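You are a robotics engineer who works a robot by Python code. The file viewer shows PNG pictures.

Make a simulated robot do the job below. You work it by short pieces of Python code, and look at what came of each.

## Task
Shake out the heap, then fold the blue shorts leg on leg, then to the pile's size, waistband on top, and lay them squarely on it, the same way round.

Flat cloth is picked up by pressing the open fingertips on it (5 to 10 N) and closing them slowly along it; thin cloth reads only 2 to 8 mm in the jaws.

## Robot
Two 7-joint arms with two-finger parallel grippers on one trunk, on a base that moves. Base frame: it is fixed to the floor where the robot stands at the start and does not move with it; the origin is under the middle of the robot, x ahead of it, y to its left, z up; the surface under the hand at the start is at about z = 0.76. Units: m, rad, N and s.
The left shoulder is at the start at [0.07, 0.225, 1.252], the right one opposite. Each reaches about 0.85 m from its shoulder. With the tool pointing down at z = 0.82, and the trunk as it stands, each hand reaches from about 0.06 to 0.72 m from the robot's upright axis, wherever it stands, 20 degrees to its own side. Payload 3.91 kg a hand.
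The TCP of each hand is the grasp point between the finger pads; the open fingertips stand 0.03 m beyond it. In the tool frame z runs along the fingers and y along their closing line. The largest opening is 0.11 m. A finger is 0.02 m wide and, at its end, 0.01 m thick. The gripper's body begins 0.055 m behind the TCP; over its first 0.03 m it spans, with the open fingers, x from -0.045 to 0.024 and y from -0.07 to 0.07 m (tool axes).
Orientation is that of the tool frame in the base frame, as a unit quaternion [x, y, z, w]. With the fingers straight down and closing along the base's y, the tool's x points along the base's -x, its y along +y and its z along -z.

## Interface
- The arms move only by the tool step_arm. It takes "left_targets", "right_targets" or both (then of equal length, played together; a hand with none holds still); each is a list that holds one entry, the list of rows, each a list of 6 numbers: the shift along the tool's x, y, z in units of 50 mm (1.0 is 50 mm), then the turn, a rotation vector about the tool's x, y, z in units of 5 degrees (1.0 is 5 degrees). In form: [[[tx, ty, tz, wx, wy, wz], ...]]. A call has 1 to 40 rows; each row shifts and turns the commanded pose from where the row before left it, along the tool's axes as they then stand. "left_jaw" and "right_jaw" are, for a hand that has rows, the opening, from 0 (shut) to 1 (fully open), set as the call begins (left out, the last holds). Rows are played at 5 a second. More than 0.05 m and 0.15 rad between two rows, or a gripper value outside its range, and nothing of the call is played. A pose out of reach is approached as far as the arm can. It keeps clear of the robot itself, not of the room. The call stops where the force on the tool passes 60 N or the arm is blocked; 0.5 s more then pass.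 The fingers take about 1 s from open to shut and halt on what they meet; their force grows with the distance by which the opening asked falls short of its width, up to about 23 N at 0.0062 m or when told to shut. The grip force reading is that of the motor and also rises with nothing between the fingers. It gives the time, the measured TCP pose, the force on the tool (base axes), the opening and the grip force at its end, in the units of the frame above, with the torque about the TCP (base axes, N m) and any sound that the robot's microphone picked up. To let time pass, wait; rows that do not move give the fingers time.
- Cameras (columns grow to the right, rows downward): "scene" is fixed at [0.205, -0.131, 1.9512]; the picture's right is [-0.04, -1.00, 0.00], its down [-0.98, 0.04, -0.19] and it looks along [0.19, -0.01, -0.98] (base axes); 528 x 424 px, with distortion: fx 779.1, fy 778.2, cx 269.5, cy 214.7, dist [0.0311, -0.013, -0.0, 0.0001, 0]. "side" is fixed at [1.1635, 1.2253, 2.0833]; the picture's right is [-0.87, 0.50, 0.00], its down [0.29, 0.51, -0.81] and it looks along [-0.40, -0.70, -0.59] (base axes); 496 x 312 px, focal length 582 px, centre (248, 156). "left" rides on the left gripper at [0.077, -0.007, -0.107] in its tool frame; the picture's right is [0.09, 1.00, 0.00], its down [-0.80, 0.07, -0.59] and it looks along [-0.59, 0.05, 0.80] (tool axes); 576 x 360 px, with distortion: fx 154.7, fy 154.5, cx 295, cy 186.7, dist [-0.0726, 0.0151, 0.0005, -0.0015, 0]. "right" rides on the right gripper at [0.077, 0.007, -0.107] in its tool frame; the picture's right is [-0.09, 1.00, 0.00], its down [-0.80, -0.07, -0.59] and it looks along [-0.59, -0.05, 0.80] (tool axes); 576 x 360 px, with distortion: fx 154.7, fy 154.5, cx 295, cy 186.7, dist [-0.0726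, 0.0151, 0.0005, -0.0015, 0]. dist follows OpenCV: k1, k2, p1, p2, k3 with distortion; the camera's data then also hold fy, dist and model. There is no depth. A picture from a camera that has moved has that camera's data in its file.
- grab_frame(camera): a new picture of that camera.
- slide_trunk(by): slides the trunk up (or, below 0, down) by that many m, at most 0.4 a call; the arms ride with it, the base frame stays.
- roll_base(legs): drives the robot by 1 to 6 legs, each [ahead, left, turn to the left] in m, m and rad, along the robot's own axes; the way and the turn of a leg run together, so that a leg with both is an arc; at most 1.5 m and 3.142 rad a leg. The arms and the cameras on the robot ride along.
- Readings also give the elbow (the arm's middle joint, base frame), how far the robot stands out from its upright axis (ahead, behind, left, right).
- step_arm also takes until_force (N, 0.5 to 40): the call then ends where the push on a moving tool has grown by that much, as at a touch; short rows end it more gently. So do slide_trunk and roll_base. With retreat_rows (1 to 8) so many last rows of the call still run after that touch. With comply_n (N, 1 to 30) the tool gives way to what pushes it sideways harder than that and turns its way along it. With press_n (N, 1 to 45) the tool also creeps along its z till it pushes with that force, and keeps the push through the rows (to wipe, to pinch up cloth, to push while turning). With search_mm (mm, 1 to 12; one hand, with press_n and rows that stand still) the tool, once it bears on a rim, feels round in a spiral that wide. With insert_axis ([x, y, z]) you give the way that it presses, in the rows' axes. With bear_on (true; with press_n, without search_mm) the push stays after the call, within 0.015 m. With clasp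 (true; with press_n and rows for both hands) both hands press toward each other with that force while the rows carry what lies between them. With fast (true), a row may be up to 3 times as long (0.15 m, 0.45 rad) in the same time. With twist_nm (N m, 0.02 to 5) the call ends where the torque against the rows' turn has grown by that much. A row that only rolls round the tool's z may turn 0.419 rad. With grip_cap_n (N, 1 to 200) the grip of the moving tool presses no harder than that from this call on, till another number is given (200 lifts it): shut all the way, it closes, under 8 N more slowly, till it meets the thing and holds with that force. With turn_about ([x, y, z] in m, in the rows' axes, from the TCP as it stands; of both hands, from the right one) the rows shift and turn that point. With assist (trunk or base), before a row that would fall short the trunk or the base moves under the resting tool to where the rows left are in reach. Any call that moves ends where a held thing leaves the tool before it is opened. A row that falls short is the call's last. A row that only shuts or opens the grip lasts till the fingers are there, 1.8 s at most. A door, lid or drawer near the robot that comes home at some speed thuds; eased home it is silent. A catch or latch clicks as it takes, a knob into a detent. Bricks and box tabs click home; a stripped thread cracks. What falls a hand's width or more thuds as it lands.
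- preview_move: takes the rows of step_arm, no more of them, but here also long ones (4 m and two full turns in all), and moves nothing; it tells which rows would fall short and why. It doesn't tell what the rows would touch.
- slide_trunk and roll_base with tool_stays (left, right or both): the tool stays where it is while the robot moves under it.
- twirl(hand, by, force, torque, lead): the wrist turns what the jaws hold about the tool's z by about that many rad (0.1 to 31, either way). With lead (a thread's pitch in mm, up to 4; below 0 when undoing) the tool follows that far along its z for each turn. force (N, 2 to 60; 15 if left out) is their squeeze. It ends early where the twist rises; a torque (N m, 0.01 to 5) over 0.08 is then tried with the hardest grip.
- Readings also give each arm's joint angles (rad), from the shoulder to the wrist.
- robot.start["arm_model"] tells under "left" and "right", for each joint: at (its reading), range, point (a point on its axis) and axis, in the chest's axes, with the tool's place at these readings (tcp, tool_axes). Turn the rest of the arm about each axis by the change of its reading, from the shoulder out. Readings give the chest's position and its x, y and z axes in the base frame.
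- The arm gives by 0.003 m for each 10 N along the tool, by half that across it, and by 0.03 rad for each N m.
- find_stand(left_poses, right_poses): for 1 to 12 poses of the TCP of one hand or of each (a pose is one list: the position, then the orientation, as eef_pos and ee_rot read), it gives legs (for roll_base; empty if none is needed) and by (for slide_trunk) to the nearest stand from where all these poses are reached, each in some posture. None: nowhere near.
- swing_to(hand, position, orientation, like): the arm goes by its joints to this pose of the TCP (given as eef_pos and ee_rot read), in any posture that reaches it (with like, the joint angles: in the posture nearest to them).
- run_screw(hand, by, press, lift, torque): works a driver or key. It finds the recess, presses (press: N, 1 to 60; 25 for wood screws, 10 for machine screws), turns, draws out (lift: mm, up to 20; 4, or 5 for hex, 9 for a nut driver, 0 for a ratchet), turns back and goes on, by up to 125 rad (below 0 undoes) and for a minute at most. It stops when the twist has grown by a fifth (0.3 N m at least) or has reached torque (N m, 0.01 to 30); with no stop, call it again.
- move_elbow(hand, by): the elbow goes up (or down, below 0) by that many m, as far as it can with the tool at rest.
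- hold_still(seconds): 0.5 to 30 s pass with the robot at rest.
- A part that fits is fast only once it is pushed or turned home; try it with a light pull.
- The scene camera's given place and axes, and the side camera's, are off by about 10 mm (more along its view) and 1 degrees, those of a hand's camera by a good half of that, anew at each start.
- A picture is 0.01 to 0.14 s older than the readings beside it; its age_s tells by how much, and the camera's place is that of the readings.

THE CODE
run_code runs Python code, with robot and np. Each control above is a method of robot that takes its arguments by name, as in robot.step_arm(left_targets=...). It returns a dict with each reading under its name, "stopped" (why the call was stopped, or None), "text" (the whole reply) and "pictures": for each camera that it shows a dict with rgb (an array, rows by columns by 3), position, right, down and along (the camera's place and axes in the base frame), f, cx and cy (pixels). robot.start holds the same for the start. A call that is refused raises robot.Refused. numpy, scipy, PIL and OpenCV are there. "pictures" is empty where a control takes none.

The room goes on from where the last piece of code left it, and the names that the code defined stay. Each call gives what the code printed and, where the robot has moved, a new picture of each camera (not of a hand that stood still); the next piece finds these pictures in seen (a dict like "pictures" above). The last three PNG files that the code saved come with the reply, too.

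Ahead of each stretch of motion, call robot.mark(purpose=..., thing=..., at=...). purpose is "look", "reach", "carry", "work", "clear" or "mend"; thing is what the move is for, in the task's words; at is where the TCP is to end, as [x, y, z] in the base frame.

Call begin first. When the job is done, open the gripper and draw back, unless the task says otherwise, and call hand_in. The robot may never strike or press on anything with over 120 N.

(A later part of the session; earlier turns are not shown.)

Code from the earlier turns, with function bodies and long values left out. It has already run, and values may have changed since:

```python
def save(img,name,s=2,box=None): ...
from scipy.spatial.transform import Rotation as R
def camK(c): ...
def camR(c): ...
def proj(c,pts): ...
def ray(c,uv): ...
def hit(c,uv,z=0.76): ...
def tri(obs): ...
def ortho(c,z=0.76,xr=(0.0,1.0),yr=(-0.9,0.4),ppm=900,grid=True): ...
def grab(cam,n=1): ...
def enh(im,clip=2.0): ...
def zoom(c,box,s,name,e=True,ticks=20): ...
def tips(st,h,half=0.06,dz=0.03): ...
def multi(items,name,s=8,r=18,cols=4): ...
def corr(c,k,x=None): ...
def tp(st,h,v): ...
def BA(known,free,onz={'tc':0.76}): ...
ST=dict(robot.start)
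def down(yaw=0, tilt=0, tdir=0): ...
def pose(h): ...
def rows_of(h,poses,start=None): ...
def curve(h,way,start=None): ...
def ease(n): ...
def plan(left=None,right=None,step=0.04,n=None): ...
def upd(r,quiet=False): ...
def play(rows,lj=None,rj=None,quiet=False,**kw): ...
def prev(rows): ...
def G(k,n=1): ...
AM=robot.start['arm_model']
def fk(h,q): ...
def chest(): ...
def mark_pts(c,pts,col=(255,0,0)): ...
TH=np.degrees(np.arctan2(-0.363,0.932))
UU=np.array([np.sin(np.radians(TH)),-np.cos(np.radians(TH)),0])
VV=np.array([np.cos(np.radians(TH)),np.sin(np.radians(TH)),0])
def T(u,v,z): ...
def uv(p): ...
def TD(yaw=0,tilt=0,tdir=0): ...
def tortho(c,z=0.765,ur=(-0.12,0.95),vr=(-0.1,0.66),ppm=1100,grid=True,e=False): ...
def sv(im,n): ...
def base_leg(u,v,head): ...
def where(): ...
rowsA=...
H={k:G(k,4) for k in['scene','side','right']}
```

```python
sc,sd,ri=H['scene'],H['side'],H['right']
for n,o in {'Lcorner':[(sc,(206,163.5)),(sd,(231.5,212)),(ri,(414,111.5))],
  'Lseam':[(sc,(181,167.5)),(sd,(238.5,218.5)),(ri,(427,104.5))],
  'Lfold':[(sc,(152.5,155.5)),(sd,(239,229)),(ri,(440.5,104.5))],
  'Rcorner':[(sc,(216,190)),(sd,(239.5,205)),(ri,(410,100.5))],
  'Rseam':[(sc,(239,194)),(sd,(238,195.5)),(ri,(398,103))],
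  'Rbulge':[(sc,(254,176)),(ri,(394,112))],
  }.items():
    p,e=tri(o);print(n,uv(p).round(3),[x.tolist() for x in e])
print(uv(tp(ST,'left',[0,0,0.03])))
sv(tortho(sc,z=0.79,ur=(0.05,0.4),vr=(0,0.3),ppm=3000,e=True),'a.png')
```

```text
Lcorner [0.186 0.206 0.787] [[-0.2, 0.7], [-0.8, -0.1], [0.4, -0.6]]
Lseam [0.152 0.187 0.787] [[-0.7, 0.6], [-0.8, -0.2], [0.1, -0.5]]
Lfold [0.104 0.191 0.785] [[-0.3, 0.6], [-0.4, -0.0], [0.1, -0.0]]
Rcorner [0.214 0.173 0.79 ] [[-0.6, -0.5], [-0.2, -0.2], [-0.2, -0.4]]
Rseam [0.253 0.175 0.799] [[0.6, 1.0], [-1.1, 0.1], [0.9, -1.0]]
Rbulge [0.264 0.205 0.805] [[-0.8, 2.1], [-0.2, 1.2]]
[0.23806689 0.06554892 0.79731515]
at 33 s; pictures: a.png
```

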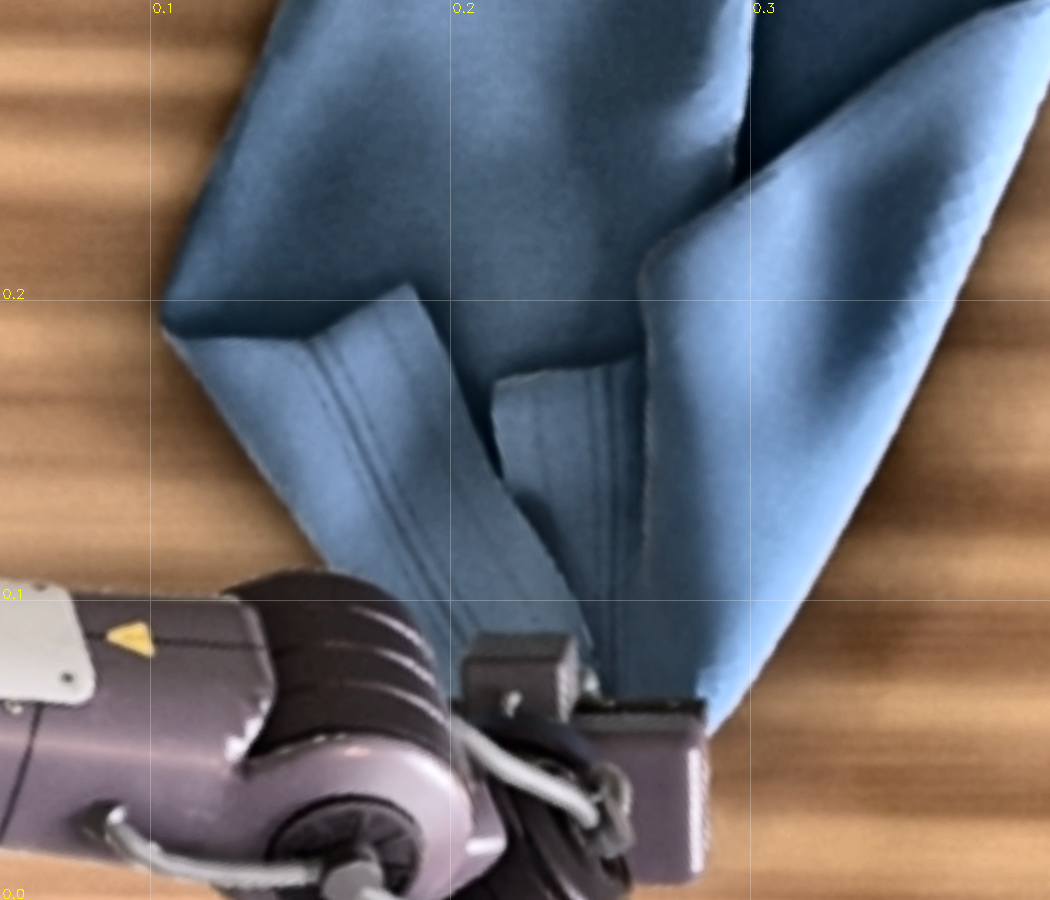

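```python
def ik(h,p,rot,q0,base=None,cz=None):
    m=AM[h];lo,hi=np.array(m['range']).T;lo=lo+0.04;hi=hi-0.04;lo[1]=-0.3
    if base is None: cp,cM=chest();cp=cp.copy()
    else:
        cM=R.from_euler('z',base[2]+TH,degrees=True).as_matrix();cp=T(base[0],base[1],ST['chest position'][2])+cM@[0.007,0,0]
    if cz is not None: cp[2]=cz
    pt=cM.T@(np.array(p)-cp);Mt=cM.T@rot.as_matrix()
    q=np.clip(np.array(q0,float),lo,hi)
    for it in range(120):
        t,M,pp,ax=fk(h,q)
        e=np.r_[pt-t,0.25*R.from_matrix(Mt@M.T).as_rotvec()]
        if np.linalg.norm(e)<5e-4:break
        J=np.r_[np.cross(ax,t-pp).T,0.25*ax.T]
        for _ in range(2):
            dq=J.T@np.linalg.solve(J@J.T+1e-3*np.eye(6),e)
            blk=((q<=lo+1e-6)&(dq<0))|((q>=hi-1e-6)&(dq>0))
            if not blk.any():break
            J=J*(~blk)
        q=np.clip(q+dq*min(1,0.3/np.abs(dq).max()),lo,hi)
    return q,np.linalg.norm(e),cp+cM@pp[3]
def ikbest(h,p,rot,base=None,cz=None):
    seeds=[[1.2,0.5,-1.6,1.2,-0.8,-0.5,0.5],[0.5,0.9,-0.8,1.2,0,-0.8,0],[1.8,0.3,-2.0,1.2,-1,0.3,1.5],[0.3,1.5,-0.4,1.6,0.8,-0.8,-1]]
    best=None
    for s in seeds:
        s=np.array(s,float)
        if h=='right': s=s*np.array([1,1,-1,1,1,1,1])
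        o=ik(h,p,rot,s,base,cz)
        if best is None or o[1]<best[1]:best=o
        if best[1]<1e-3:break
    return best
def ang(d): return np.degrees(np.arctan2(-d[0],d[1]))   # table direction (du,dv) -> angle from v, + left
def scoop(h,tdir,tilt):  # fingers lean toward tdir, jaws close in that upright plane, camera on the outer side
    return TD(tdir+(90 if h=='left' else -90)+180,tilt,tdir) 
for h,pt,dirs in(('left',(0.18,0.19,0.815),(115,135,160,180)),('right',(0.225,0.16,0.815),(-90,-110,-135,-160))):
    for td in dirs:
        for tl in(40,50):
            rot=TD(td+(90 if h=='left' else -90),tl,td)
            x=rot.apply([1,0,0])
            s=''
            for cz in(1.15,1.25,1.33):
                q,e,el=ikbest(h,T(*pt),rot,cz=cz);s+=' | %.2f e%.3f %s'%(cz,e,q.round(1).tolist())
            print(h,td,tl,'x',np.round([x@UU,x@VV],2),s)
```

```text
left 115 40 x [-0.42  0.91]  | 1.15 e0.016 [1.8, -0.3, -2.4, 1.3, -1.4, 0.7, 0.2] | 1.25 e0.030 [1.6, -0.3, -2.5, 1.1, -1.3, 0.6, 0.2] | 1.33 e0.000 [0.6, -0.3, -0.4, 0.5, -1.1, -2.0, -1.0]
left 115 50 x [-0.42  0.91]  | 1.15 e0.057 [1.8, -0.3, -2.5, 1.3, -1.4, 0.8, 0.1] | 1.25 e0.055 [0.9, -0.3, -0.3, 0.1, -1.3, -2.0, -0.9] | 1.33 e0.000 [0.7, -0.3, -0.6, 0.3, -0.7, -1.9, -1.3]
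left 135 40 x [-0.71  0.71]  | 1.15 e0.013 [1.8, -0.3, -2.5, 1.2, -1.4, 1.0, 0.3] | 1.25 e0.020 [1.5, -0.3, -2.5, 0.9, -1.4, 0.8, 0.3] | 1.33 e0.000 [0.7, -0.3, -0.2, 0.4, -1.0, -2.0, -0.9]
left 135 50 x [-0.71  0.71]  | 1.15 e0.045 [1.8, -0.3, -2.5, 1.2, -1.4, 1.0, 0.3] | 1.25 e0.043 [0.9, -0.3, -0.2, 0.1, -0.9, -2.0, -1.0] | 1.33 e0.000 [0.7, -0.3, -0.5, 0.3, -0.3, -1.9, -1.5]
left 160 40 x [-0.94  0.34]  | 1.15 e0.000 [1.7, -0.2, -2.5, 1.0, -1.4, 1.1, 0.5] | 1.25 e0.009 [1.4, -0.3, -2.5, 0.7, -1.4, 1.0, 0.5] | 1.33 e0.000 [0.7, -0.2, 0.0, 0.3, -1.0, -1.9, -0.7]
left 160 50 x [-0.94  0.34]  | 1.15 e0.046 [1.7, -0.3, -2.5, 1.1, -1.4, 1.2, 0.6] | 1.25 e0.037 [0.9, -0.3, -0.0, 0.1, -0.5, -2.0, -1.0] | 1.33 e0.000 [0.8, -0.3, -0.2, 0.1, -0.1, -1.9, -1.4]
left 180 40 x [-1.  0.]  | 1.15 e0.000 [1.7, 0.0, -2.3, 1.1, -1.4, 1.0, 0.9] | 1.25 e0.000 [1.4, -0.1, -2.4, 0.7, -1.4, 1.0, 0.7] | 1.33 e0.000 [0.7, -0.2, 0.3, 0.4, -1.0, -1.9, -0.4]
left 180 50 x [-1.  0.]  | 1.15 e0.020 [1.7, -0.1, -2.5, 1.0, -1.4, 1.3, 0.7] | 1.25 e0.026 [1.4, -0.2, -2.5, 0.7, -1.4, 1.2, 0.7] | 1.33 e0.000 [0.8, -0.2, 0.2, 0.1, -0.5, -1.9, -0.9]
right -90 40 x [0. 1.]  | 1.15 e0.199 [-0.3, -0.3, -0.8, 1.8, 1.4, -0.5, 2.1] | 1.25 e0.094 [0.7, -0.3, -1.5, 0.4, 1.3, -2.0, 3.0] | 1.33 e0.045 [0.6, -0.3, -1.6, 0.7, 1.4, -2.0, 3.0]
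right -90 50 x [0. 1.]  | 1.15 e0.214 [-0.4, -0.3, -0.8, 1.8, 1.4, -0.3, 2.0] | 1.25 e0.089 [0.6, -0.3, -1.6, 0.7, 1.3, -2.0, 3.0] | 1.33 e0.060 [0.6, -0.3, -1.8, 0.6, 1.4, -2.0, 3.0]
right -110 40 x [0.34 0.94]  | 1.15 e0.166 [0.8, -0.3, -1.2, 0.3, 1.4, -2.0, 3.0] | 1.25 e0.096 [0.6, -0.3, -1.3, 0.6, 1.4, -2.0, 3.0] | 1.33 e0.071 [0.6, -0.3, -1.6, 0.6, 1.4, -2.0, 3.0]
right -110 50 x [0.34 0.94]  | 1.15 e0.268 [-0.3, -0.3, -0.8, 1.6, 1.4, -0.4, 2.4] | 1.25 e0.122 [0.6, -0.3, -1.3, 0.6, 1.4, -2.0, 3.0] | 1.33 e0.137 [0.7, -0.3, -1.8, 0.5, 1.4, -2.0, 3.0]
right -135 40 x [0.71 0.71]  | 1.15 e0.189 [1.1, -0.3, 2.5, 0.1, 1.4, 1.3, 2.6] | 1.25 e0.138 [0.6, -0.3, -0.9, 0.5, 1.4, -2.0, 3.0] | 1.33 e0.140 [0.7, -0.3, -1.4, 0.5, 1.4, -2.0, 3.0]
right -135 50 x [0.71 0.71]  | 1.15 e0.215 [0.7, -0.3, -1.0, 0.5, 1.4, -2.0, 3.0] | 1.25 e0.163 [0.6, -0.3, -1.1, 0.5, 1.4, -2.0, 3.0] | 1.33 e0.158 [0.8, -0.3, 2.5, 0.1, 1.4, 1.4, 3.0]
right -160 40 x [0.94 0.34]  | 1.15 e0.212 [1.4, -0.3, 2.5, 0.5, 1.4, 0.9, 2.7] | 1.25 e0.101 [1.0, -0.3, 2.5, 0.1, 1.4, 1.0, 3.0] | 1.33 e0.084 [0.9, -0.3, 2.5, 0.1, 1.4, 1.1, 3.0]
right -160 50 x [0.94 0.34]  | 1.15 e0.232 [1.0, -0.3, -0.3, 0.1, 1.4, -2.0, 3.0] | 1.25 e0.190 [0.9, -0.3, -0.3, 0.1, 1.4, -2.0, 3.0] | 1.33 e0.093 [0.9, -0.3, 2.5, 0.1, 1.4, 1.1, 3.0]
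at 33 s; pictures: none, as the robot has not moved
```

```python
rng=np.random.default_rng(0)
def ikall(h,p,rot,base=None,cz=None,n=14):
    lo,hi=np.array(AM[h]['range']).T;out=[]
    sg=1 if h=='left' else -1
    for i in range(n):
        s=np.array([rng.uniform(0,2),rng.uniform(0,1.5),sg*rng.uniform(-2.2,-0.3),rng.uniform(0.6,1.8),rng.uniform(-1.2,1.2),rng.uniform(-1.2,1.2),rng.uniform(-2.5,2.5)])
        q,e,el=ik(h,p,rot,s,base,cz)
        mg=np.min(np.minimum(q-lo,hi-q)[[0,1,2,4,5,6]])
        out.append((round(e,3),-mg,q,el))
    out.sort(key=lambda t:(t[0] if t[0]>0.001 else 0,t[1]));return out[0]
import time
t0=time.time()
for h,pt,dirs in(('left',(0.18,0.19,0.815),(115,160)),('right',(0.225,0.16,0.815),(-90,-135,-170))):
    for td in dirs:
        for tl in(30,45):
            rot=TD(td+(90 if h=='left' else -90),tl,td);s=''
            for cz in(1.2,1.3,1.38):
                e,mg,q,el=ikall(h,T(*pt),rot,cz=cz,n=8);s+=' | %.2f e%.3f %s'%(cz,e,q.round(1).tolist())
            print(h,td,tl,s)
print(time.time()-t0)
```

```text
left 115 30  | 1.20 e0.001 [1.8, -0.3, -2.5, 1.4, -1.1, 0.7, 0.3] | 1.30 e0.000 [1.4, -0.3, -2.5, 0.9, -1.3, 0.4, 0.1] | 1.38 e0.000 [0.4, -0.1, -0.8, 0.9, -0.0, -1.7, -2.0]
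left 115 45  | 1.20 e0.036 [1.7, -0.3, -2.5, 1.2, -1.4, 0.6, 0.1] | 1.30 e0.027 [0.6, -0.2, -0.8, 0.7, 0.0, -2.0, -2.0] | 1.38 e0.052 [0.6, -0.3, -1.2, 0.4, 1.4, -1.9, 3.0]
left 160 30  | 1.20 e0.000 [1.6, -0.0, -2.2, 1.1, -1.4, 0.6, 0.7] | 1.30 e0.000 [1.3, -0.2, -2.3, 0.8, -1.3, 0.6, 0.6] | 1.38 e0.000 [0.8, -0.2, -0.4, 0.1, -1.1, -1.3, -0.5]
left 160 45  | 1.20 e0.020 [1.6, -0.2, -2.5, 0.9, -1.4, 1.1, 0.5] | 1.30 e0.038 [1.2, -0.3, -2.5, 0.5, -1.4, 0.9, 0.3] | 1.38 e0.012 [0.8, -0.3, -0.2, 0.1, -0.0, -1.7, -1.5]
right -90 30  | 1.20 e0.096 [0.7, -0.3, -1.4, 0.5, 1.4, -2.0, 2.8] | 1.30 e0.015 [0.6, -0.3, -1.5, 0.7, 1.4, -2.0, 2.9] | 1.38 e0.000 [0.4, -0.3, -1.2, 0.7, 0.7, -1.6, -2.8]
right -90 45  | 1.20 e0.145 [0.7, -0.3, -1.4, 0.3, 1.1, -2.0, 3.0] | 1.30 e0.012 [0.5, -0.3, -1.2, 0.8, -0.0, -2.0, -2.1] | 1.38 e0.016 [0.5, -0.3, -1.2, 0.6, -0.0, -1.8, -2.0]
right -135 30  | 1.20 e0.080 [0.3, -0.2, -0.7, 1.2, 0.0, -2.0, -1.7] | 1.30 e0.088 [1.0, -0.3, 2.5, 0.1, 1.4, 1.5, 2.6] | 1.38 e0.043 [1.0, -0.3, -1.8, 0.5, -1.4, -0.2, 0.1]
right -135 45  | 1.20 e0.169 [1.0, -0.3, 2.5, 0.1, 1.4, 1.3, 2.7] | 1.30 e0.040 [0.5, -0.3, -0.7, 0.7, 0.1, -2.0, -1.8] | 1.38 e0.044 [0.5, -0.3, -0.7, 0.6, -0.0, -1.9, -1.6]
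code18:20: RuntimeWarning: divide by zero encountered in scalar divide
  q=np.clip(q+dq*min(1,0.3/np.abs(dq).max()),lo,hi)
right -170 30  | 1.20 e0.074 [0.2, -0.3, -0.4, 1.3, 0.0, -2.0, -1.2] | 1.30 e0.001 [0.3, -0.3, -0.4, 1.1, 0.1, -2.0, -1.3] | 1.38 e0.002 [0.6, -0.3, -0.2, 0.4, -0.8, -1.5, -0.5]
right -170 45  | 1.20 e0.017 [1.6, -0.3, -2.5, 1.0, -1.0, 1.2, 1.2] | 1.30 e0.048 [0.4, -0.3, -0.5, 0.8, 0.5, -2.0, -1.7] | 1.38 e0.046 [0.6, -0.3, -0.0, 0.3, -0.7, -1.7, -0.7]
5.358269214630127
at 33 s; pictures: none, as the robot has not moved
```

```python
def ikall(h,p,rot,base=None,cz=None,n=14):
    lo,hi=np.array(AM[h]['range']).T;out=[]
    for i in range(n):
        s=np.array([rng.uniform(0,2),rng.uniform(0,1.5),rng.uniform(-2.3,-0.3),rng.uniform(0.6,1.8),rng.uniform(-1.2,1.2),rng.uniform(-1.5,1.2),rng.uniform(-2.5,2.5)])
        q,e,el=ik(h,p,rot,s,base,cz)
        mg=np.min(np.minimum(q-lo,hi-q)[[0,1,2,4,5,6]])
        out.append((round(e,3),-mg,q,el))
    out.sort(key=lambda t:(t[0] if t[0]>0.001 else 0,t[1]));return out[0]
import warnings;warnings.filterwarnings('ignore')
for b in((0.25,-0.234,0),(0.25,-0.18,0)):
  print(b)
  for h,pt,dirs in(('left',(0.175,0.2,0.815),(165,190)),('right',(0.225,0.185,0.815),(-150,-175))):
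    for td in dirs:
        for tl in(35,45):
            rot=TD(td+(90 if h=='left' else -90),tl,td);s=''
            for cz in(1.15,1.25,1.35):
                e,mg,q,el=ikall(h,T(*pt),rot,base=b,cz=cz,n=10);s+=' | %.2f e%.3f %s'%(cz,e,q.round(1).tolist())
            print(h,td,tl,s)
```

```text
(0.25, -0.234, 0)
left 165 35  | 1.15 e0.000 [1.7, -0.1, -2.3, 1.1, -1.4, 0.9, 0.7] | 1.25 e0.000 [1.4, -0.2, -2.4, 0.8, -1.4, 0.8, 0.6] | 1.35 e0.000 [0.8, -0.2, -0.1, 0.2, -1.0, -1.6, -0.6]
left 165 45  | 1.15 e0.018 [1.7, -0.2, -2.5, 1.0, -1.4, 1.2, 0.6] | 1.25 e0.027 [1.4, -0.2, -2.5, 0.7, -1.4, 1.0, 0.5] | 1.35 e0.000 [0.8, -0.3, -0.2, 0.1, -0.1, -1.8, -1.4]
left 190 35  | 1.15 e0.000 [1.6, 0.2, -2.1, 1.2, -1.4, 0.8, 1.1] | 1.25 e0.000 [1.6, 0.0, -2.5, 1.1, -0.8, 1.0, 1.4] | 1.35 e0.000 [0.4, -0.2, -0.1, 0.8, 0.3, -1.9, -1.4]
left 190 45  | 1.15 e0.000 [1.6, -0.0, -2.4, 1.0, -1.4, 1.2, 0.9] | 1.25 e0.003 [1.4, -0.1, -2.5, 0.7, -1.3, 1.2, 0.9] | 1.35 e0.000 [0.8, -0.1, 0.2, 0.1, -0.6, -1.7, -0.7]
right -150 35  | 1.15 e0.021 [1.7, -0.3, -2.3, 1.0, -1.4, 0.9, 0.6] | 1.25 e0.032 [1.4, -0.3, -2.2, 0.8, -1.4, 0.6, 0.5] | 1.35 e0.023 [0.5, -0.3, -0.5, 0.7, -0.0, -1.8, -1.5]
right -150 45  | 1.15 e0.052 [1.7, -0.3, -2.3, 1.1, -1.4, 1.0, 0.6] | 1.25 e0.063 [1.4, -0.3, -2.3, 0.8, -1.4, 0.8, 0.5] | 1.35 e0.047 [0.5, -0.3, -0.5, 0.7, 0.1, -1.9, -1.6]
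right -175 35  | 1.15 e0.000 [1.8, -0.2, -2.4, 1.1, -1.1, 1.1, 1.2] | 1.25 e0.006 [1.5, -0.3, -2.5, 0.9, -0.9, 1.1, 1.2] | 1.35 e0.011 [0.8, -0.3, -0.1, 0.2, -0.9, -1.6, -0.5]
right -175 45  | 1.15 e0.012 [1.7, -0.3, -2.5, 1.0, -1.0, 1.4, 1.2] | 1.25 e0.029 [1.5, -0.3, -2.5, 0.8, -1.1, 1.2, 1.1] | 1.35 e0.051 [0.9, -0.3, 0.0, 0.1, -0.6, -1.6, -0.7]
(0.25, -0.18, 0)
left 165 35  | 1.15 e0.000 [1.7, 0.1, -2.1, 1.4, -1.4, 0.7, 0.9] | 1.25 e0.000 [1.4, 0.0, -2.1, 1.1, -1.4, 0.5, 0.8] | 1.35 e0.000 [0.2, -0.2, -0.2, 1.1, -0.3, -2.0, -1.2]
left 165 45  | 1.15 e0.000 [1.7, -0.1, -2.4, 1.2, -1.4, 1.1, 0.7] | 1.25 e0.000 [1.4, -0.2, -2.5, 0.9, -1.4, 1.0, 0.6] | 1.35 e0.000 [0.6, -0.2, 0.1, 0.3, -1.1, -2.0, -0.5]
left 190 35  | 1.15 e0.000 [1.6, 0.4, -1.9, 1.5, -1.4, 0.6, 1.3] | 1.25 e0.000 [1.5, 0.2, -2.2, 1.3, -1.1, 0.7, 1.3] | 1.35 e0.000 [1.2, 0.1, -2.1, 0.9, -1.2, 0.6, 1.0]
left 190 45  | 1.15 e0.000 [1.7, 0.2, -2.3, 1.4, -1.1, 1.0, 1.3] | 1.25 e0.000 [1.5, 0.1, -2.4, 1.2, -1.0, 1.0, 1.2] | 1.35 e0.001 [1.1, -0.2, -2.5, 0.5, -1.2, 1.1, 0.9]
right -150 35  | 1.15 e0.001 [1.7, -0.3, -2.2, 1.2, -1.4, 0.9, 0.7] | 1.25 e0.012 [1.4, -0.3, -2.2, 1.0, -1.4, 0.6, 0.7] | 1.35 e0.002 [0.3, -0.3, -0.6, 0.8, 0.2, -1.9, -1.6]
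right -150 45  | 1.15 e0.030 [1.7, -0.3, -2.3, 1.2, -1.4, 1.0, 0.7] | 1.25 e0.042 [1.4, -0.3, -2.3, 1.0, -1.4, 0.8, 0.6] | 1.35 e0.026 [0.4, -0.3, -0.6, 0.8, 0.2, -2.0, -1.7]
right -175 35  | 1.15 e0.000 [1.6, -0.1, -2.1, 1.3, -1.3, 0.8, 1.2] | 1.25 e0.000 [1.4, -0.2, -2.2, 1.0, -1.3, 0.7, 1.1] | 1.35 e0.007 [0.3, -0.3, -0.5, 0.9, 0.4, -1.9, -1.5]
right -175 45  | 1.15 e0.000 [1.7, -0.2, -2.3, 1.1, -1.2, 1.2, 1.1] | 1.25 e0.052 [0.8, -0.3, 0.4, 0.1, -1.3, -2.0, -0.1] | 1.35 e0.029 [0.3, -0.3, -0.4, 0.8, 0.5, -2.0, -1.6]
at 33 s; pictures: none, as the robot has not moved
```

```python
rows=plan(left=[(T(0.26,0.015,0.828),TD(0,8,0))],right=[(T(0.36,0.19,1.19),TD(95,25,-175))],step=0.04)
print(len(rows['left']));pv=prev(rows)
```

```text
16
right hand would fall short: row 13, 14, 15, 16 (row 13: joint 1, 2 at its end (1 is at the shoulder); short by 0.014 m and 0.105 rad; another posture of the arm reaches the last pose; with assist the robot looks for a place from which the rows are in reach)
at 33 s; pictures: scene, side
```

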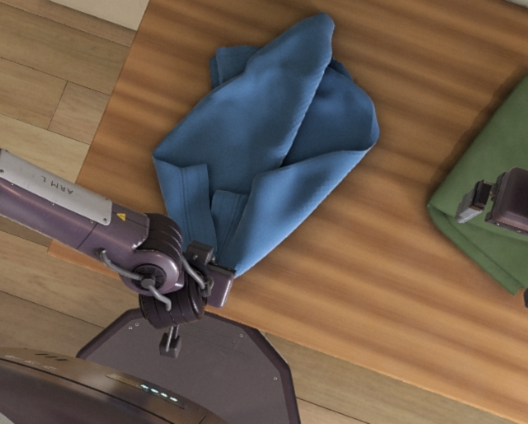

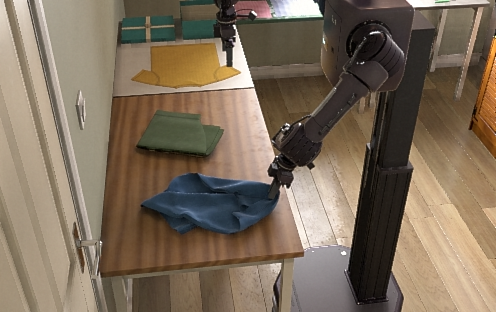

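```python
pr=T(0.29,0.20,1.15);rr=TD(95,35,-175)
q,e,el=ik('right',pr,rr,[1.6,0.1,-2.1,1.3,-1.2,0.8,1.2]);print(q.round(2),e,uv(el))
rowsL=plan(left=[(T(0.26,0.015,0.828),TD(0,8,0))],step=0.02)
pv=prev(rowsL)
if 'every row' in pv['text'] and e<0.002:
    robot.mark(purpose='work',thing='blue shorts (draw the waistband nearer)',at=T(0.26,0.015,0.828).tolist())
    play(rowsL)
    robot.mark(purpose='reach',thing='blue shorts (right end of the waistband)',at=T(0.29,0.20,0.91).tolist())
    try:
        r=upd(robot.swing_to(hand='right',position=pr.tolist(),orientation=rr.as_quat().tolist(),like=q.tolist()))
        print(r['text'][-900:])
    except robot.Refused as ex: print('refused',ex)
where()
```

```text
[ 1.87 -0.05 -2.27  1.2  -1.41  1.07  0.89] 0.0002037998175009922 [0.44439831 0.12741656 1.49122043]
every row is in reach
t 34.4 stopped None
  left [0.279, -0.0556, 0.8284] F [-0.6, -0.6, 0.9] w 0.005 gf 22.7 q [0.684, 0.251, -1.801, 1.536, -0.906, -0.953, 2.623]
  right [0.3096, -0.3989, 1.1885] F [-1.5, -2.6, 0.9] w 0.11 gf 0.0 q [-0.466, 2.217, 0.325, 2.14, -1.063, 0.353, 2.491]
t 40.7 stopped None
  left [0.2795, -0.055, 0.8282] F [-1.0, -1.8, -0.2] w 0.005 gf 23.4 q [0.682, 0.25, -1.803, 1.532, -0.901, -0.956, 2.621]
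  right [0.4413, -0.1509, 1.1496] F [-1.6, -0.6, 1.4] w 0.11 gf 0.1 q [1.866, -0.024, -2.248, 1.227, -1.414, 1.038, 0.911]
time_s: 40.7
left_eef_pos: [0.2795, -0.055, 0.8282]
left_ee_rot: [0.184, 0.98, -0.013, 0.067]
left_ft_force: [-1.0, -1.8, -0.2]
left_torque: [0.07, -0.3, 0.11]
left_grip_width: 0.005
left_finger_force: 23.4
left_joint angles: [0.682, 0.25, -1.803, 1.532, -0.901, -0.956, 2.621]
left_elbow: [0.389, 0.215, 1.185]
right_eef_pos: [0.4413, -0.1509, 1.1496]
right_ee_rot: [-0.573, 0.762, 0.241, -0.181]
right_ft_force: [-1.6, -0.6, 1.4]
right_torque: [0.03, -0.27, -0.01]
right_grip_width: 0.11
right_finger_force: 0.1
right_joint angles: [1.866, -0.024, -2.248, 1.227, -1.414, 1.038, 0.911]
right_elbow: [0.316, -0.274, 1.493]
trunk travel left (down, up): [-0.912, 0.028]
robot x, y, heading: [0.0512, 0.0435, -0.367]
stands out: [0.6, 0.26, 0.35, 0.29]
chest position: [0.0579, 0.0419, 1.4171]
chest axes: [[0.9333, -0.3591, -0.004], [0.3591, 0.9333, -0.0001], [0.0038, -0.0013, 1.0]]
base uv [ 0.25  -0.234] head 0.3 chest z 1.4171 L [0.259 0.015 0.828] R [0.29 0.2  1.15]
at 41 s; pictures: scene, right, left, side
```

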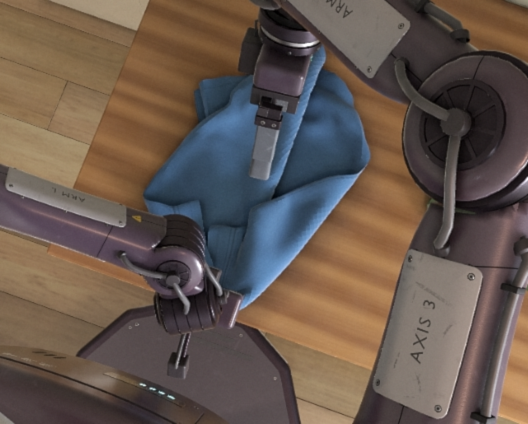

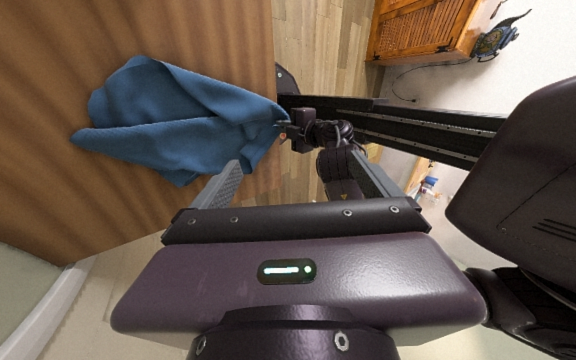

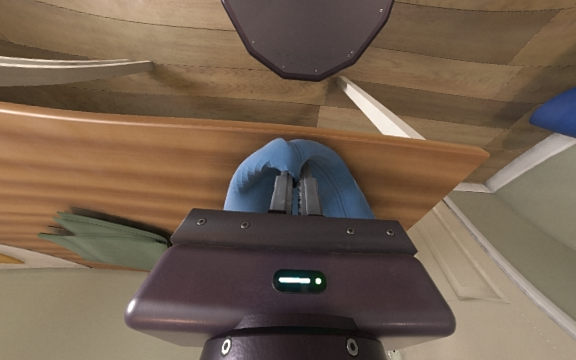

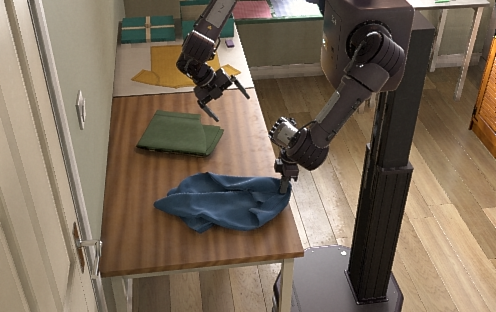

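```python
H1={k:G(k,3) for k in['scene','side','right']}
robot.mark(purpose='reach',thing='blue shorts (right end of the waistband)',at=T(0.29,0.20,0.93).tolist())
r=upd(robot.slide_trunk(by=-0.22,tool_stays='left'));where()
H={k:G(k,3) for k in['scene','side','right']}
zoom(H1['scene'],(140,170,280,290),8,'a.png',ticks=10)
zoom(H['side'],(225,165,305,240),13,'b.png',ticks=10)
zoom(H['right'],(160,50,360,220),6,'c.png',ticks=10)
```

```text
t 42.5 stopped None
  left [0.2801, -0.055, 0.8284] F [0.2, -0.8, 0.3] w 0.005 gf 23.1 q [0.674, 0.265, -1.607, 1.737, -1.363, -1.037, 2.939]
  right [0.4409, -0.151, 1.0721] F [-0.5, -0.6, 0.7] w 0.11 gf 0.0 q [1.868, -0.024, -2.246, 1.229, -1.417, 1.038, 0.909]
base uv [ 0.25  -0.234] head 0.3 chest z 1.3391 L [0.259 0.015 0.828] R [0.29  0.2   1.072]
at 42 s; pictures: scene, right, side, a.png, b.png, c.png
```

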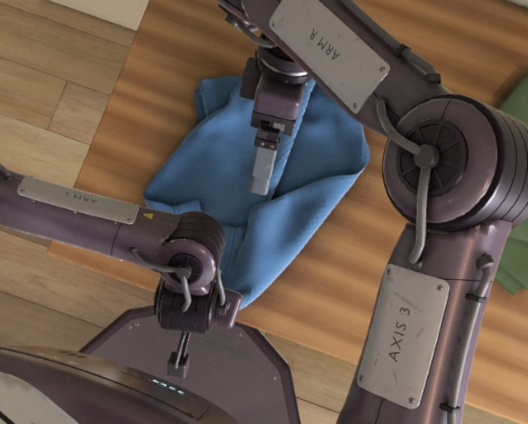

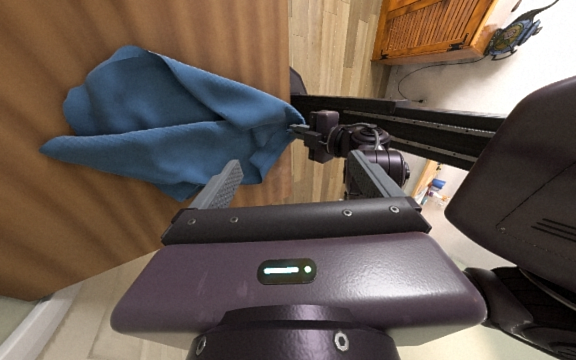

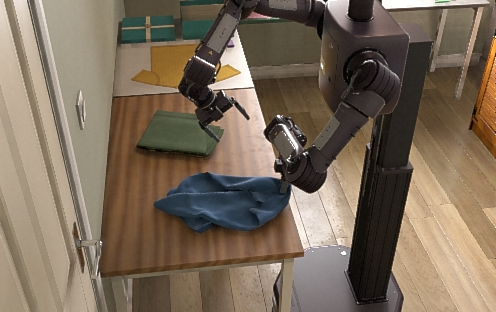

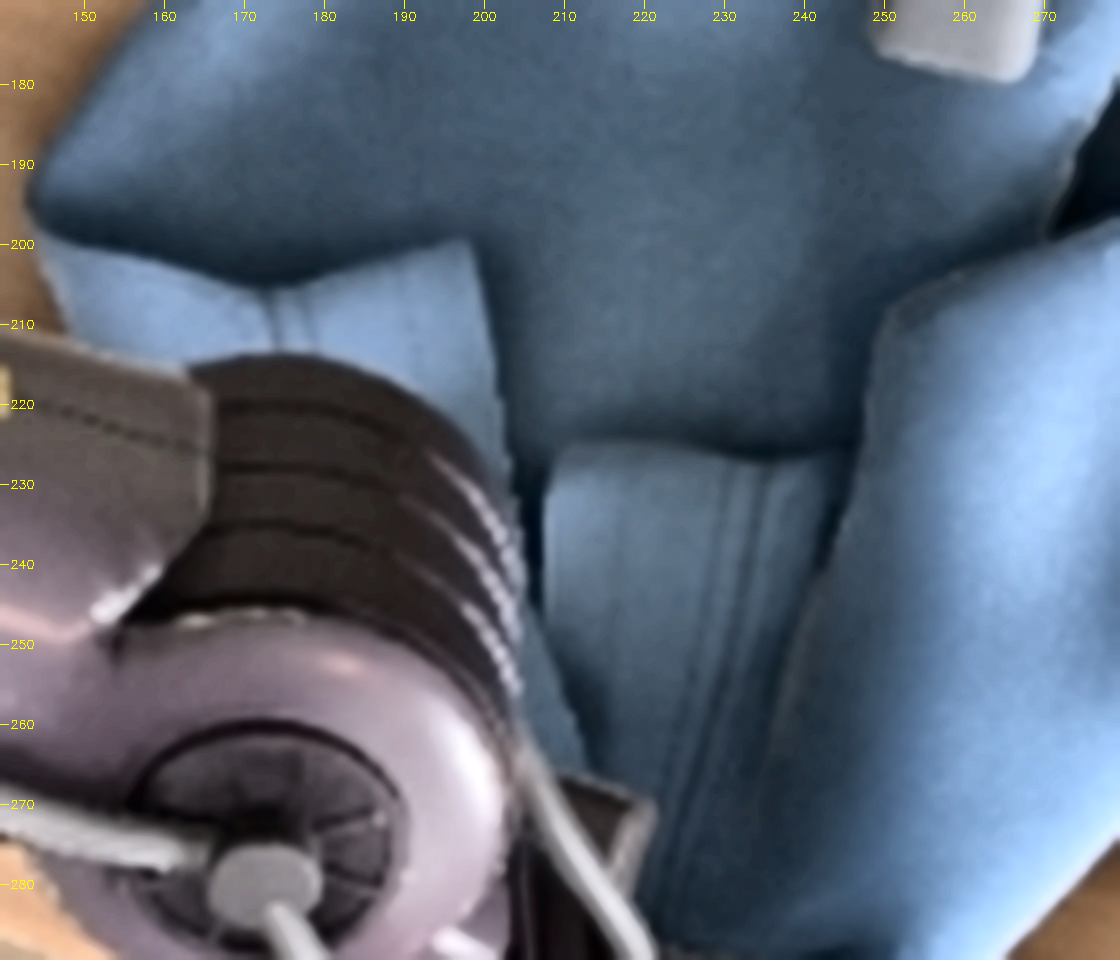

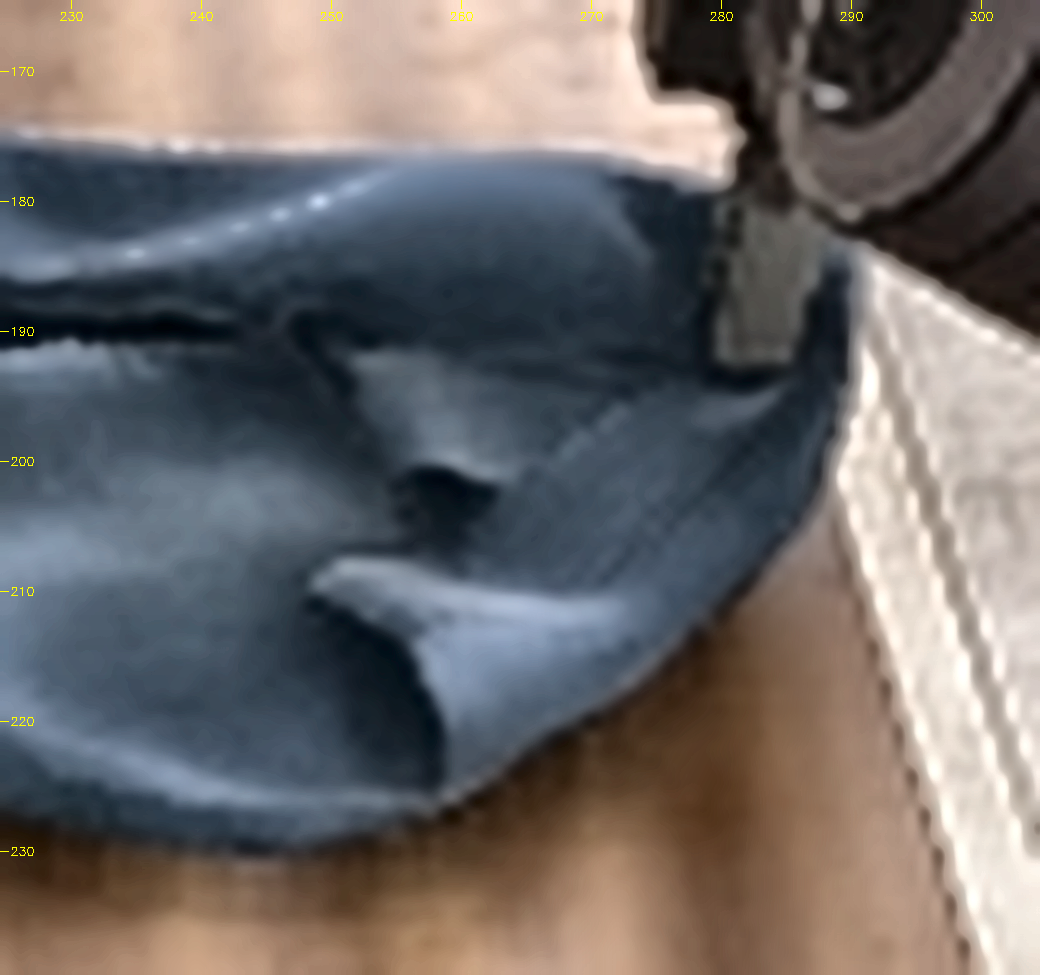

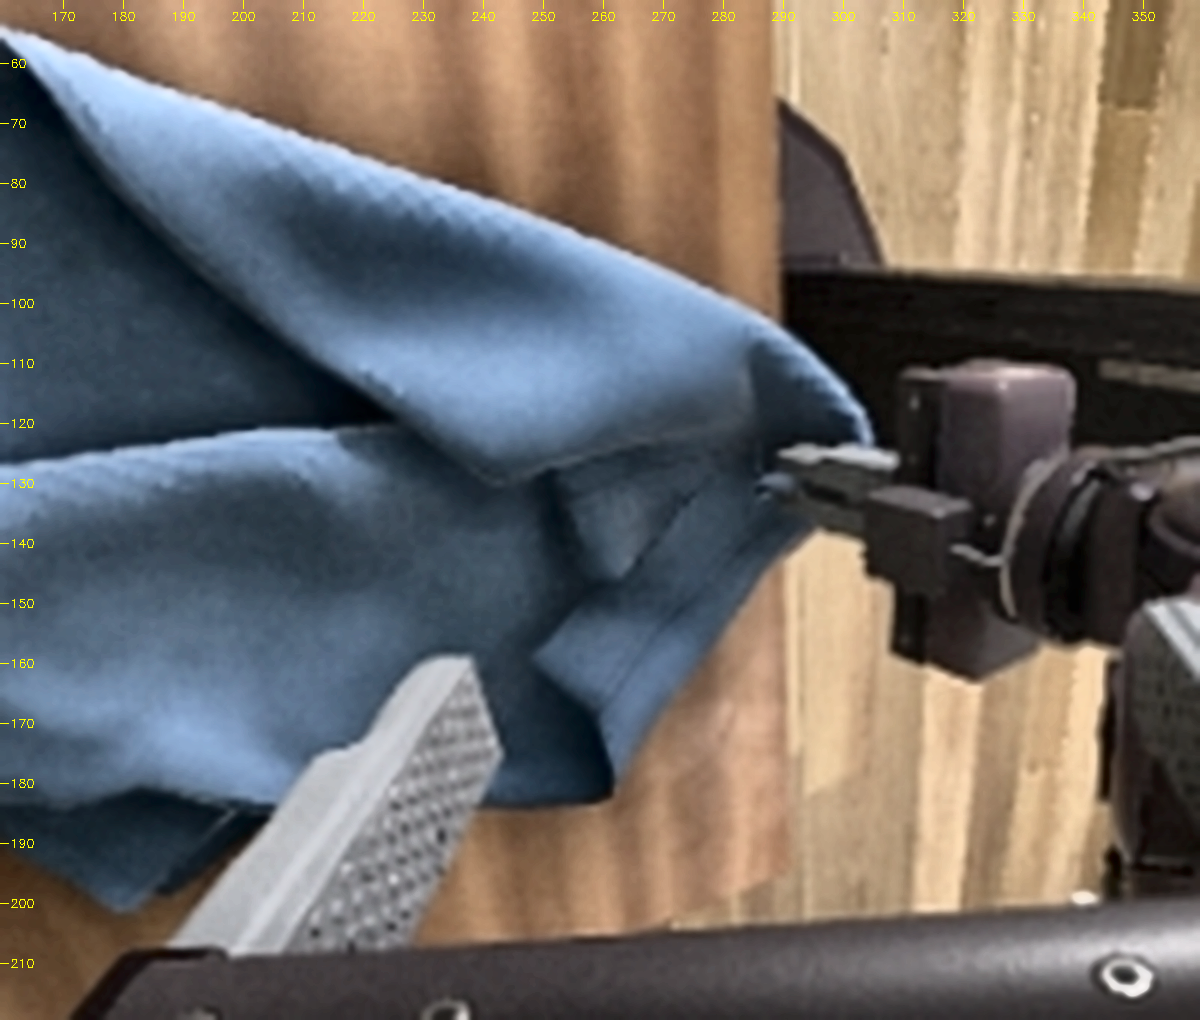

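```python
print([l for l in r['text'].split('\n') if not l.startswith(('left_','right_','chest'))])
sc,sd,ri,ri1=H1['scene'],H['side'],H['right'],H1['right']
for n,o in {'Lcorner':[(sc,(198,199.5)),(sd,(248.3,209.3)),(ri,(248.3,159))],
  'Lseam':[(sc,(173,205.5)),(sd,(256.5,214.5)),(ri,(259,168))],
  'Lfold':[(sc,(143,196)),(sd,(258.5,226)),(ri,(261.5,182))],
  'Rcorner':[(sc,(210,225)),(sd,(255,202)),(ri,(259,147))],
  'Rseam':[(sc,(235,227)),(sd,(252.5,194)),(ri,(254,132))],
  }.items():
    p,e=tri(o);print(n,uv(p).round(3),[x.tolist() for x in e])
for cz in(1.34,1.28,1.22,1.16):
    for tl in(35,45):
        q,e,el=ik('right',T(0.238,0.14,0.812),TD(95,tl,-175),ST['right_joint angles'],cz=cz);print(cz,tl,q.round(2),round(e,3))
```

```text
['time_s: 42.5', 'left hand out of reach, approached as far as the arm can: row 1', 'trunk travel left (down, up): [-0.833, 0.107]', 'robot x, y, heading: [0.0512, 0.0435, -0.367]', 'stands out: [0.6, 0.26, 0.34, 0.29]']
Lcorner [0.194 0.148 0.785] [[-0.6, 1.5], [-0.8, -0.1], [0.1, 0.2]]
Lseam [0.161 0.125 0.788] [[-1.1, 1.9], [-0.6, -0.3], [-0.5, 0.2]]
Lfold [0.112 0.124 0.783] [[-1.3, 1.7], [0.0, -0.6], [-1.2, 0.2]]
Rcorner [0.223 0.117 0.789] [[-1.5, 0.3], [0.1, -0.4], [-0.8, -0.4]]
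Rseam [0.262 0.124 0.792] [[-0.9, 2.4], [-1.1, -0.1], [0.1, 0.3]]
1.34 35 [ 1.24 -0.3  -2.53  0.74 -0.98  0.9   1.11] 0.003
1.34 45 [ 1.2  -0.3  -2.53  0.66 -1.08  1.02  0.99] 0.028
1.28 35 [ 1.38 -0.2  -2.32  0.95 -1.15  0.79  1.08] 0.0
1.28 45 [ 1.36 -0.3  -2.53  0.81 -1.1   1.11  1.04] 0.011
1.22 35 [ 1.52 -0.11 -2.21  1.15 -1.22  0.77  1.13] 0.0
1.22 45 [ 1.48 -0.29 -2.44  0.88 -1.28  1.14  0.94] 0.0
1.16 35 [ 1.64 -0.04 -2.12  1.28 -1.29  0.8   1.16] 0.0
1.16 45 [ 1.62 -0.21 -2.31  1.06 -1.36  1.11  0.96] 0.0
at 42 s; pictures: none, as the robot has not moved
```

```python
for td in(160,168,175):
    for tl in(40,45,50):
        q,e,el=ik('right',T(0.243,0.13,0.812),TD(td-90,tl,td),ST['right_joint angles']);print(td,tl,q.round(2),round(e,3))
def dirv(td): return np.array([-np.sin(np.radians(td)),np.cos(np.radians(td))])
def tcp_for_lowtip(tip,td,tl,w):
    # tip: table coords of the inner corner of the lower fingertip; w: opening
    d=np.r_[dirv(td),0];s,c=np.sin(np.radians(tl)),np.cos(np.radians(tl))
    z=d*s+[0,0,-c];n=d*c+[0,0,s]
    return T(*(np.array(tip)-0.03*z+w/2*n))
td,tl=166,45
for tip in([0.248,0.14,0.80],[0.245,0.13,0.786],[0.238,0.105,0.786]): print(uv(tcp_for_lowtip(tip,td,tl,0.035)).round(3))
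rot=TD(td-90,tl,td)
pv=prev(plan(right=[(tcp_for_lowtip([0.252,0.155,0.83],td,tl,0.035),rot),(tcp_for_lowtip([0.245,0.13,0.786],td,tl,0.035),rot),(tcp_for_lowtip([0.238,0.105,0.786],td,tl,0.035),rot)]))
```

```text
160 40 [ 1.18 -0.04 -2.19  0.86 -1.02  0.74  1.33] 0.0
160 45 [ 1.15 -0.11 -2.28  0.71 -1.04  0.93  1.27] 0.0
160 50 [ 1.11 -0.2  -2.43  0.54 -1.02  1.17  1.24] 0.0
168 40 [ 1.19 -0.15 -2.31  0.75 -1.05  0.85  1.21] 0.0
168 45 [ 1.14 -0.24 -2.46  0.58 -1.05  1.08  1.17] 0.0
168 50 [ 1.13 -0.25 -2.53  0.56 -1.    1.2   1.19] 0.009
175 40 [ 1.18 -0.25 -2.43  0.67 -1.07  0.94  1.12] 0.0
175 45 [ 1.14 -0.3  -2.53  0.55 -1.1   1.1   1.05] 0.007
175 50 [ 1.12 -0.3  -2.53  0.52 -1.15  1.15  1.  ] 0.021
[0.25  0.149 0.834]
[0.247 0.139 0.82 ]
[0.24  0.114 0.82 ]
every row is in reach
at 42 s; pictures: scene, side
```

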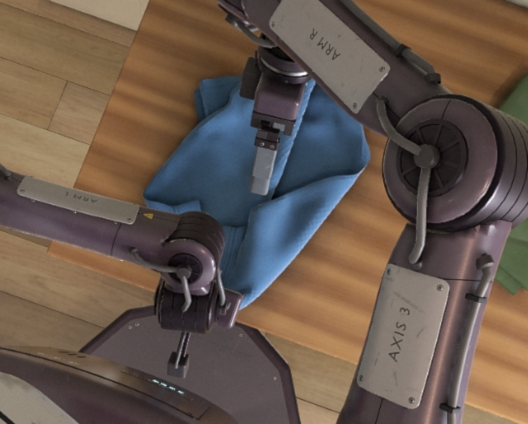

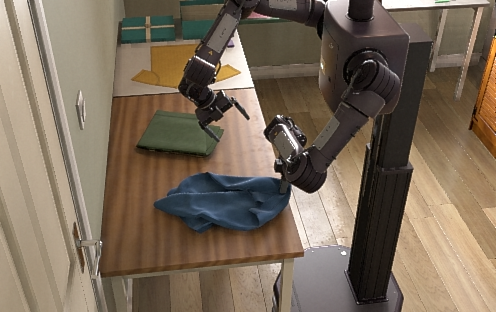

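```python
td,tl=166,46;rot=TD(td-90,tl,td)
goal=tcp_for_lowtip([0.243,0.145,0.793],td,tl,0.036)
rows=plan(right=[(tcp_for_lowtip([0.25,0.17,0.85],td,tl,0.036),rot),(goal,rot)])
pv=prev(rows)
if 'every row' in pv['text']:
    robot.mark(purpose='reach',thing='blue shorts (right end of the waistband)',at=goal.tolist())
    r=play(rows,rj=0.33);where()
    H={k:G(k,3) for k in['scene','side','right']}
    zoom(H['right'],(200,90,400,220),6,'a.png',ticks=10)
    zoom(H['side'],(225,165,305,240),13,'b.png',ticks=10)
```

```text
every row is in reach
t 44.6 stopped None
  left [0.28, -0.0548, 0.8279] F [-0.2, -0.5, 0.2] w 0.005 gf 22.9 q [0.674, 0.265, -1.607, 1.737, -1.363, -1.035, 2.939]
  right [0.415, -0.0915, 0.8255] F [0.7, -1.2, 2.1] w 0.0368 gf 0.0 q [1.183, -0.248, -2.524, 0.567, -0.981, 1.183, 1.244]
base uv [ 0.25  -0.234] head 0.3 chest z 1.3386 L [0.259 0.015 0.828] R [0.244 0.154 0.826]
at 45 s; pictures: scene, right, side, a.png, b.png
```

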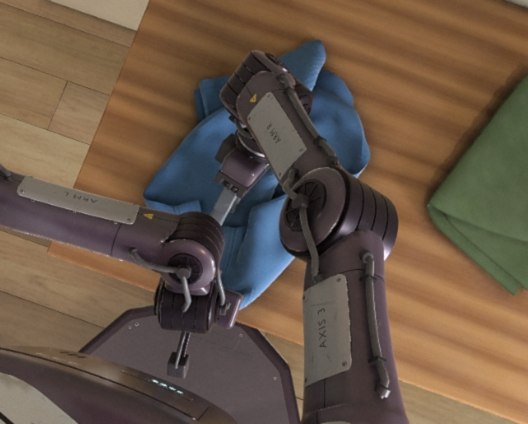

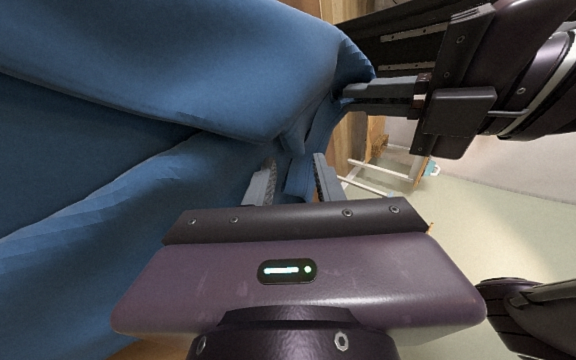

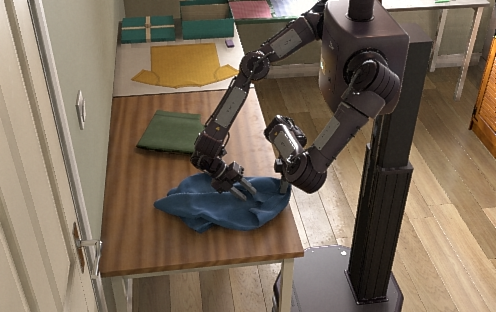

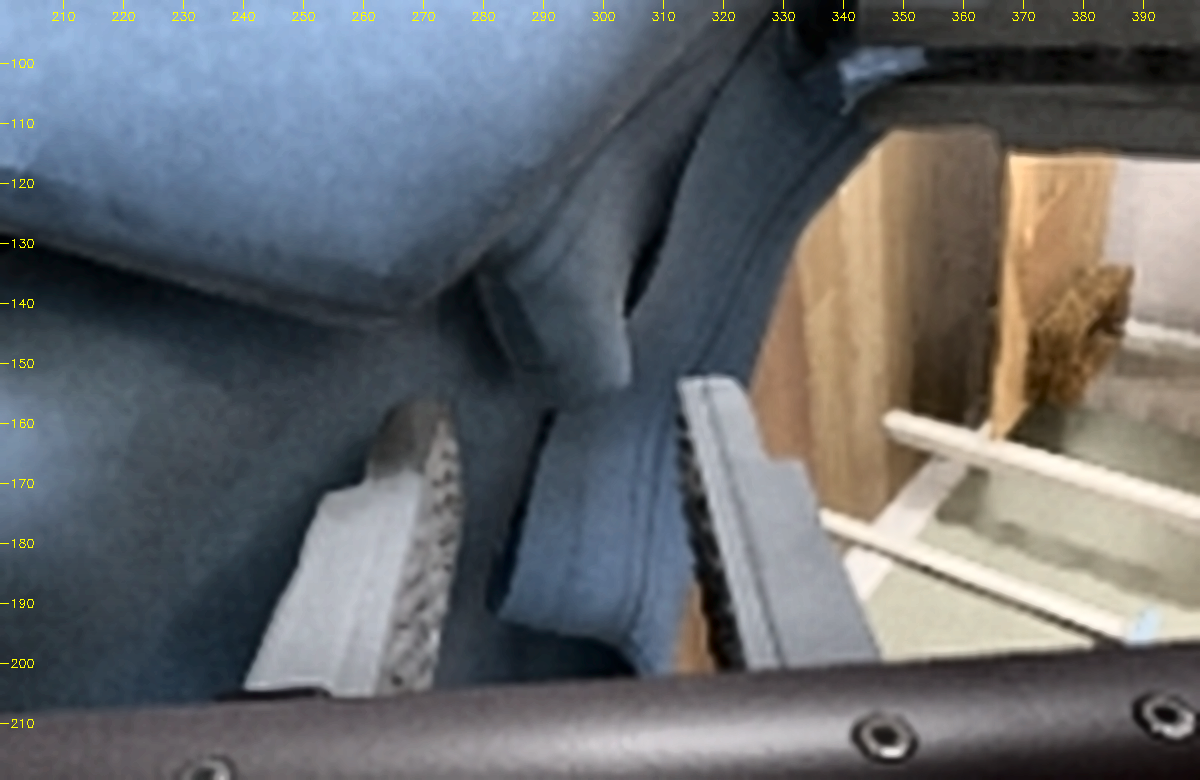

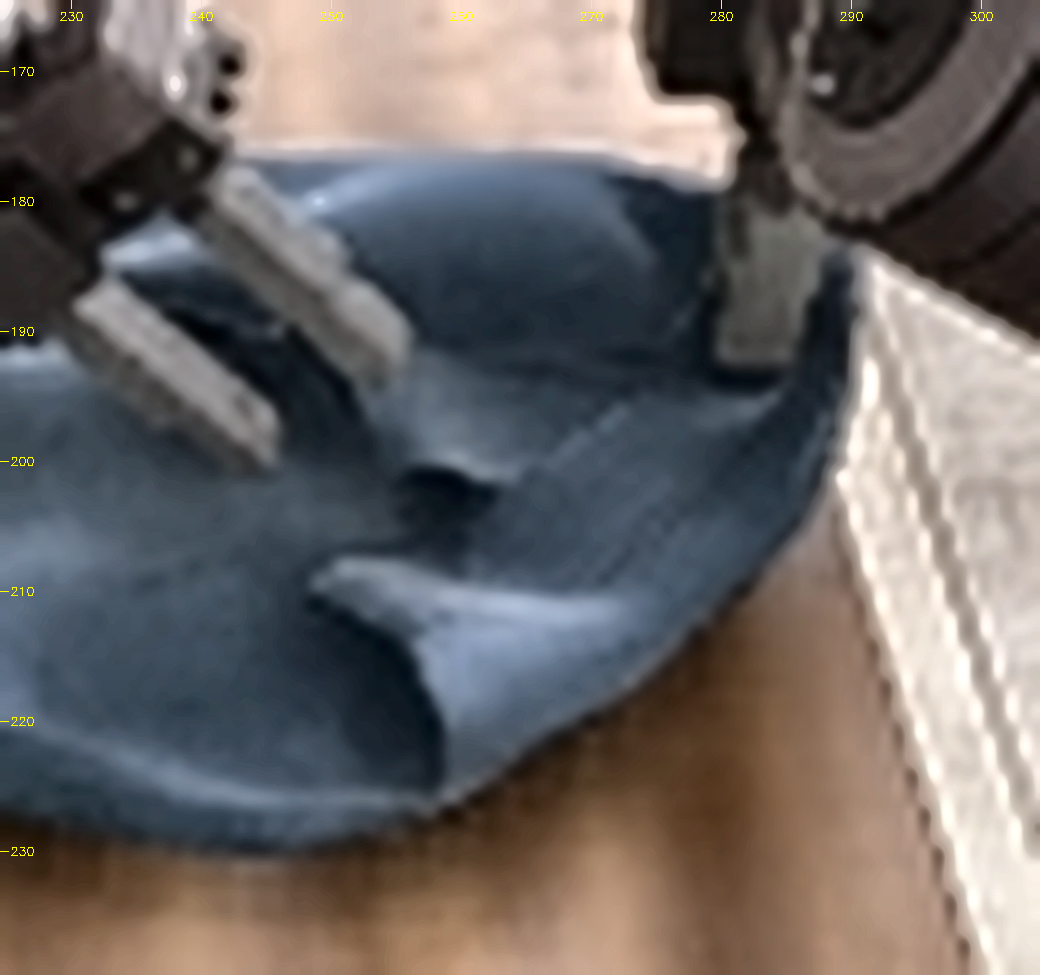

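```python
td,tl=166,46;rot=TD(td-90,tl,td)
goal=tcp_for_lowtip([0.236,0.102,0.783],td,tl,0.036)
rows=plan(right=[(tcp_for_lowtip([0.241,0.133,0.782],td,tl,0.036),rot),(goal,rot)],n=7)
robot.mark(purpose='reach',thing='blue shorts (right end of the waistband)',at=goal.tolist())
r=play(rows);where()
H={k:G(k,2) for k in['scene','side','right']}
zoom(H['right'],(200,90,400,220),6,'a.png',ticks=10)
zoom(H['side'],(225,165,305,240),13,'b.png',ticks=10)
```

```text
t 46.2 stopped None
  left [0.2799, -0.0548, 0.8279] F [-0.2, -0.5, 0.2] w 0.005 gf 23.3 q [0.674, 0.265, -1.607, 1.737, -1.363, -1.035, 2.937]
  right [0.3769, -0.0711, 0.8169] F [0.5, -0.8, 2.6] w 0.0368 gf 0.1 q [1.178, -0.129, -2.299, 0.785, -1.052, 0.918, 1.236]
base uv [ 0.25  -0.234] head 0.3 chest z 1.3386 L [0.259 0.015 0.828] R [0.239 0.111 0.817]
at 47 s; pictures: scene, right, side, a.png, b.png
```

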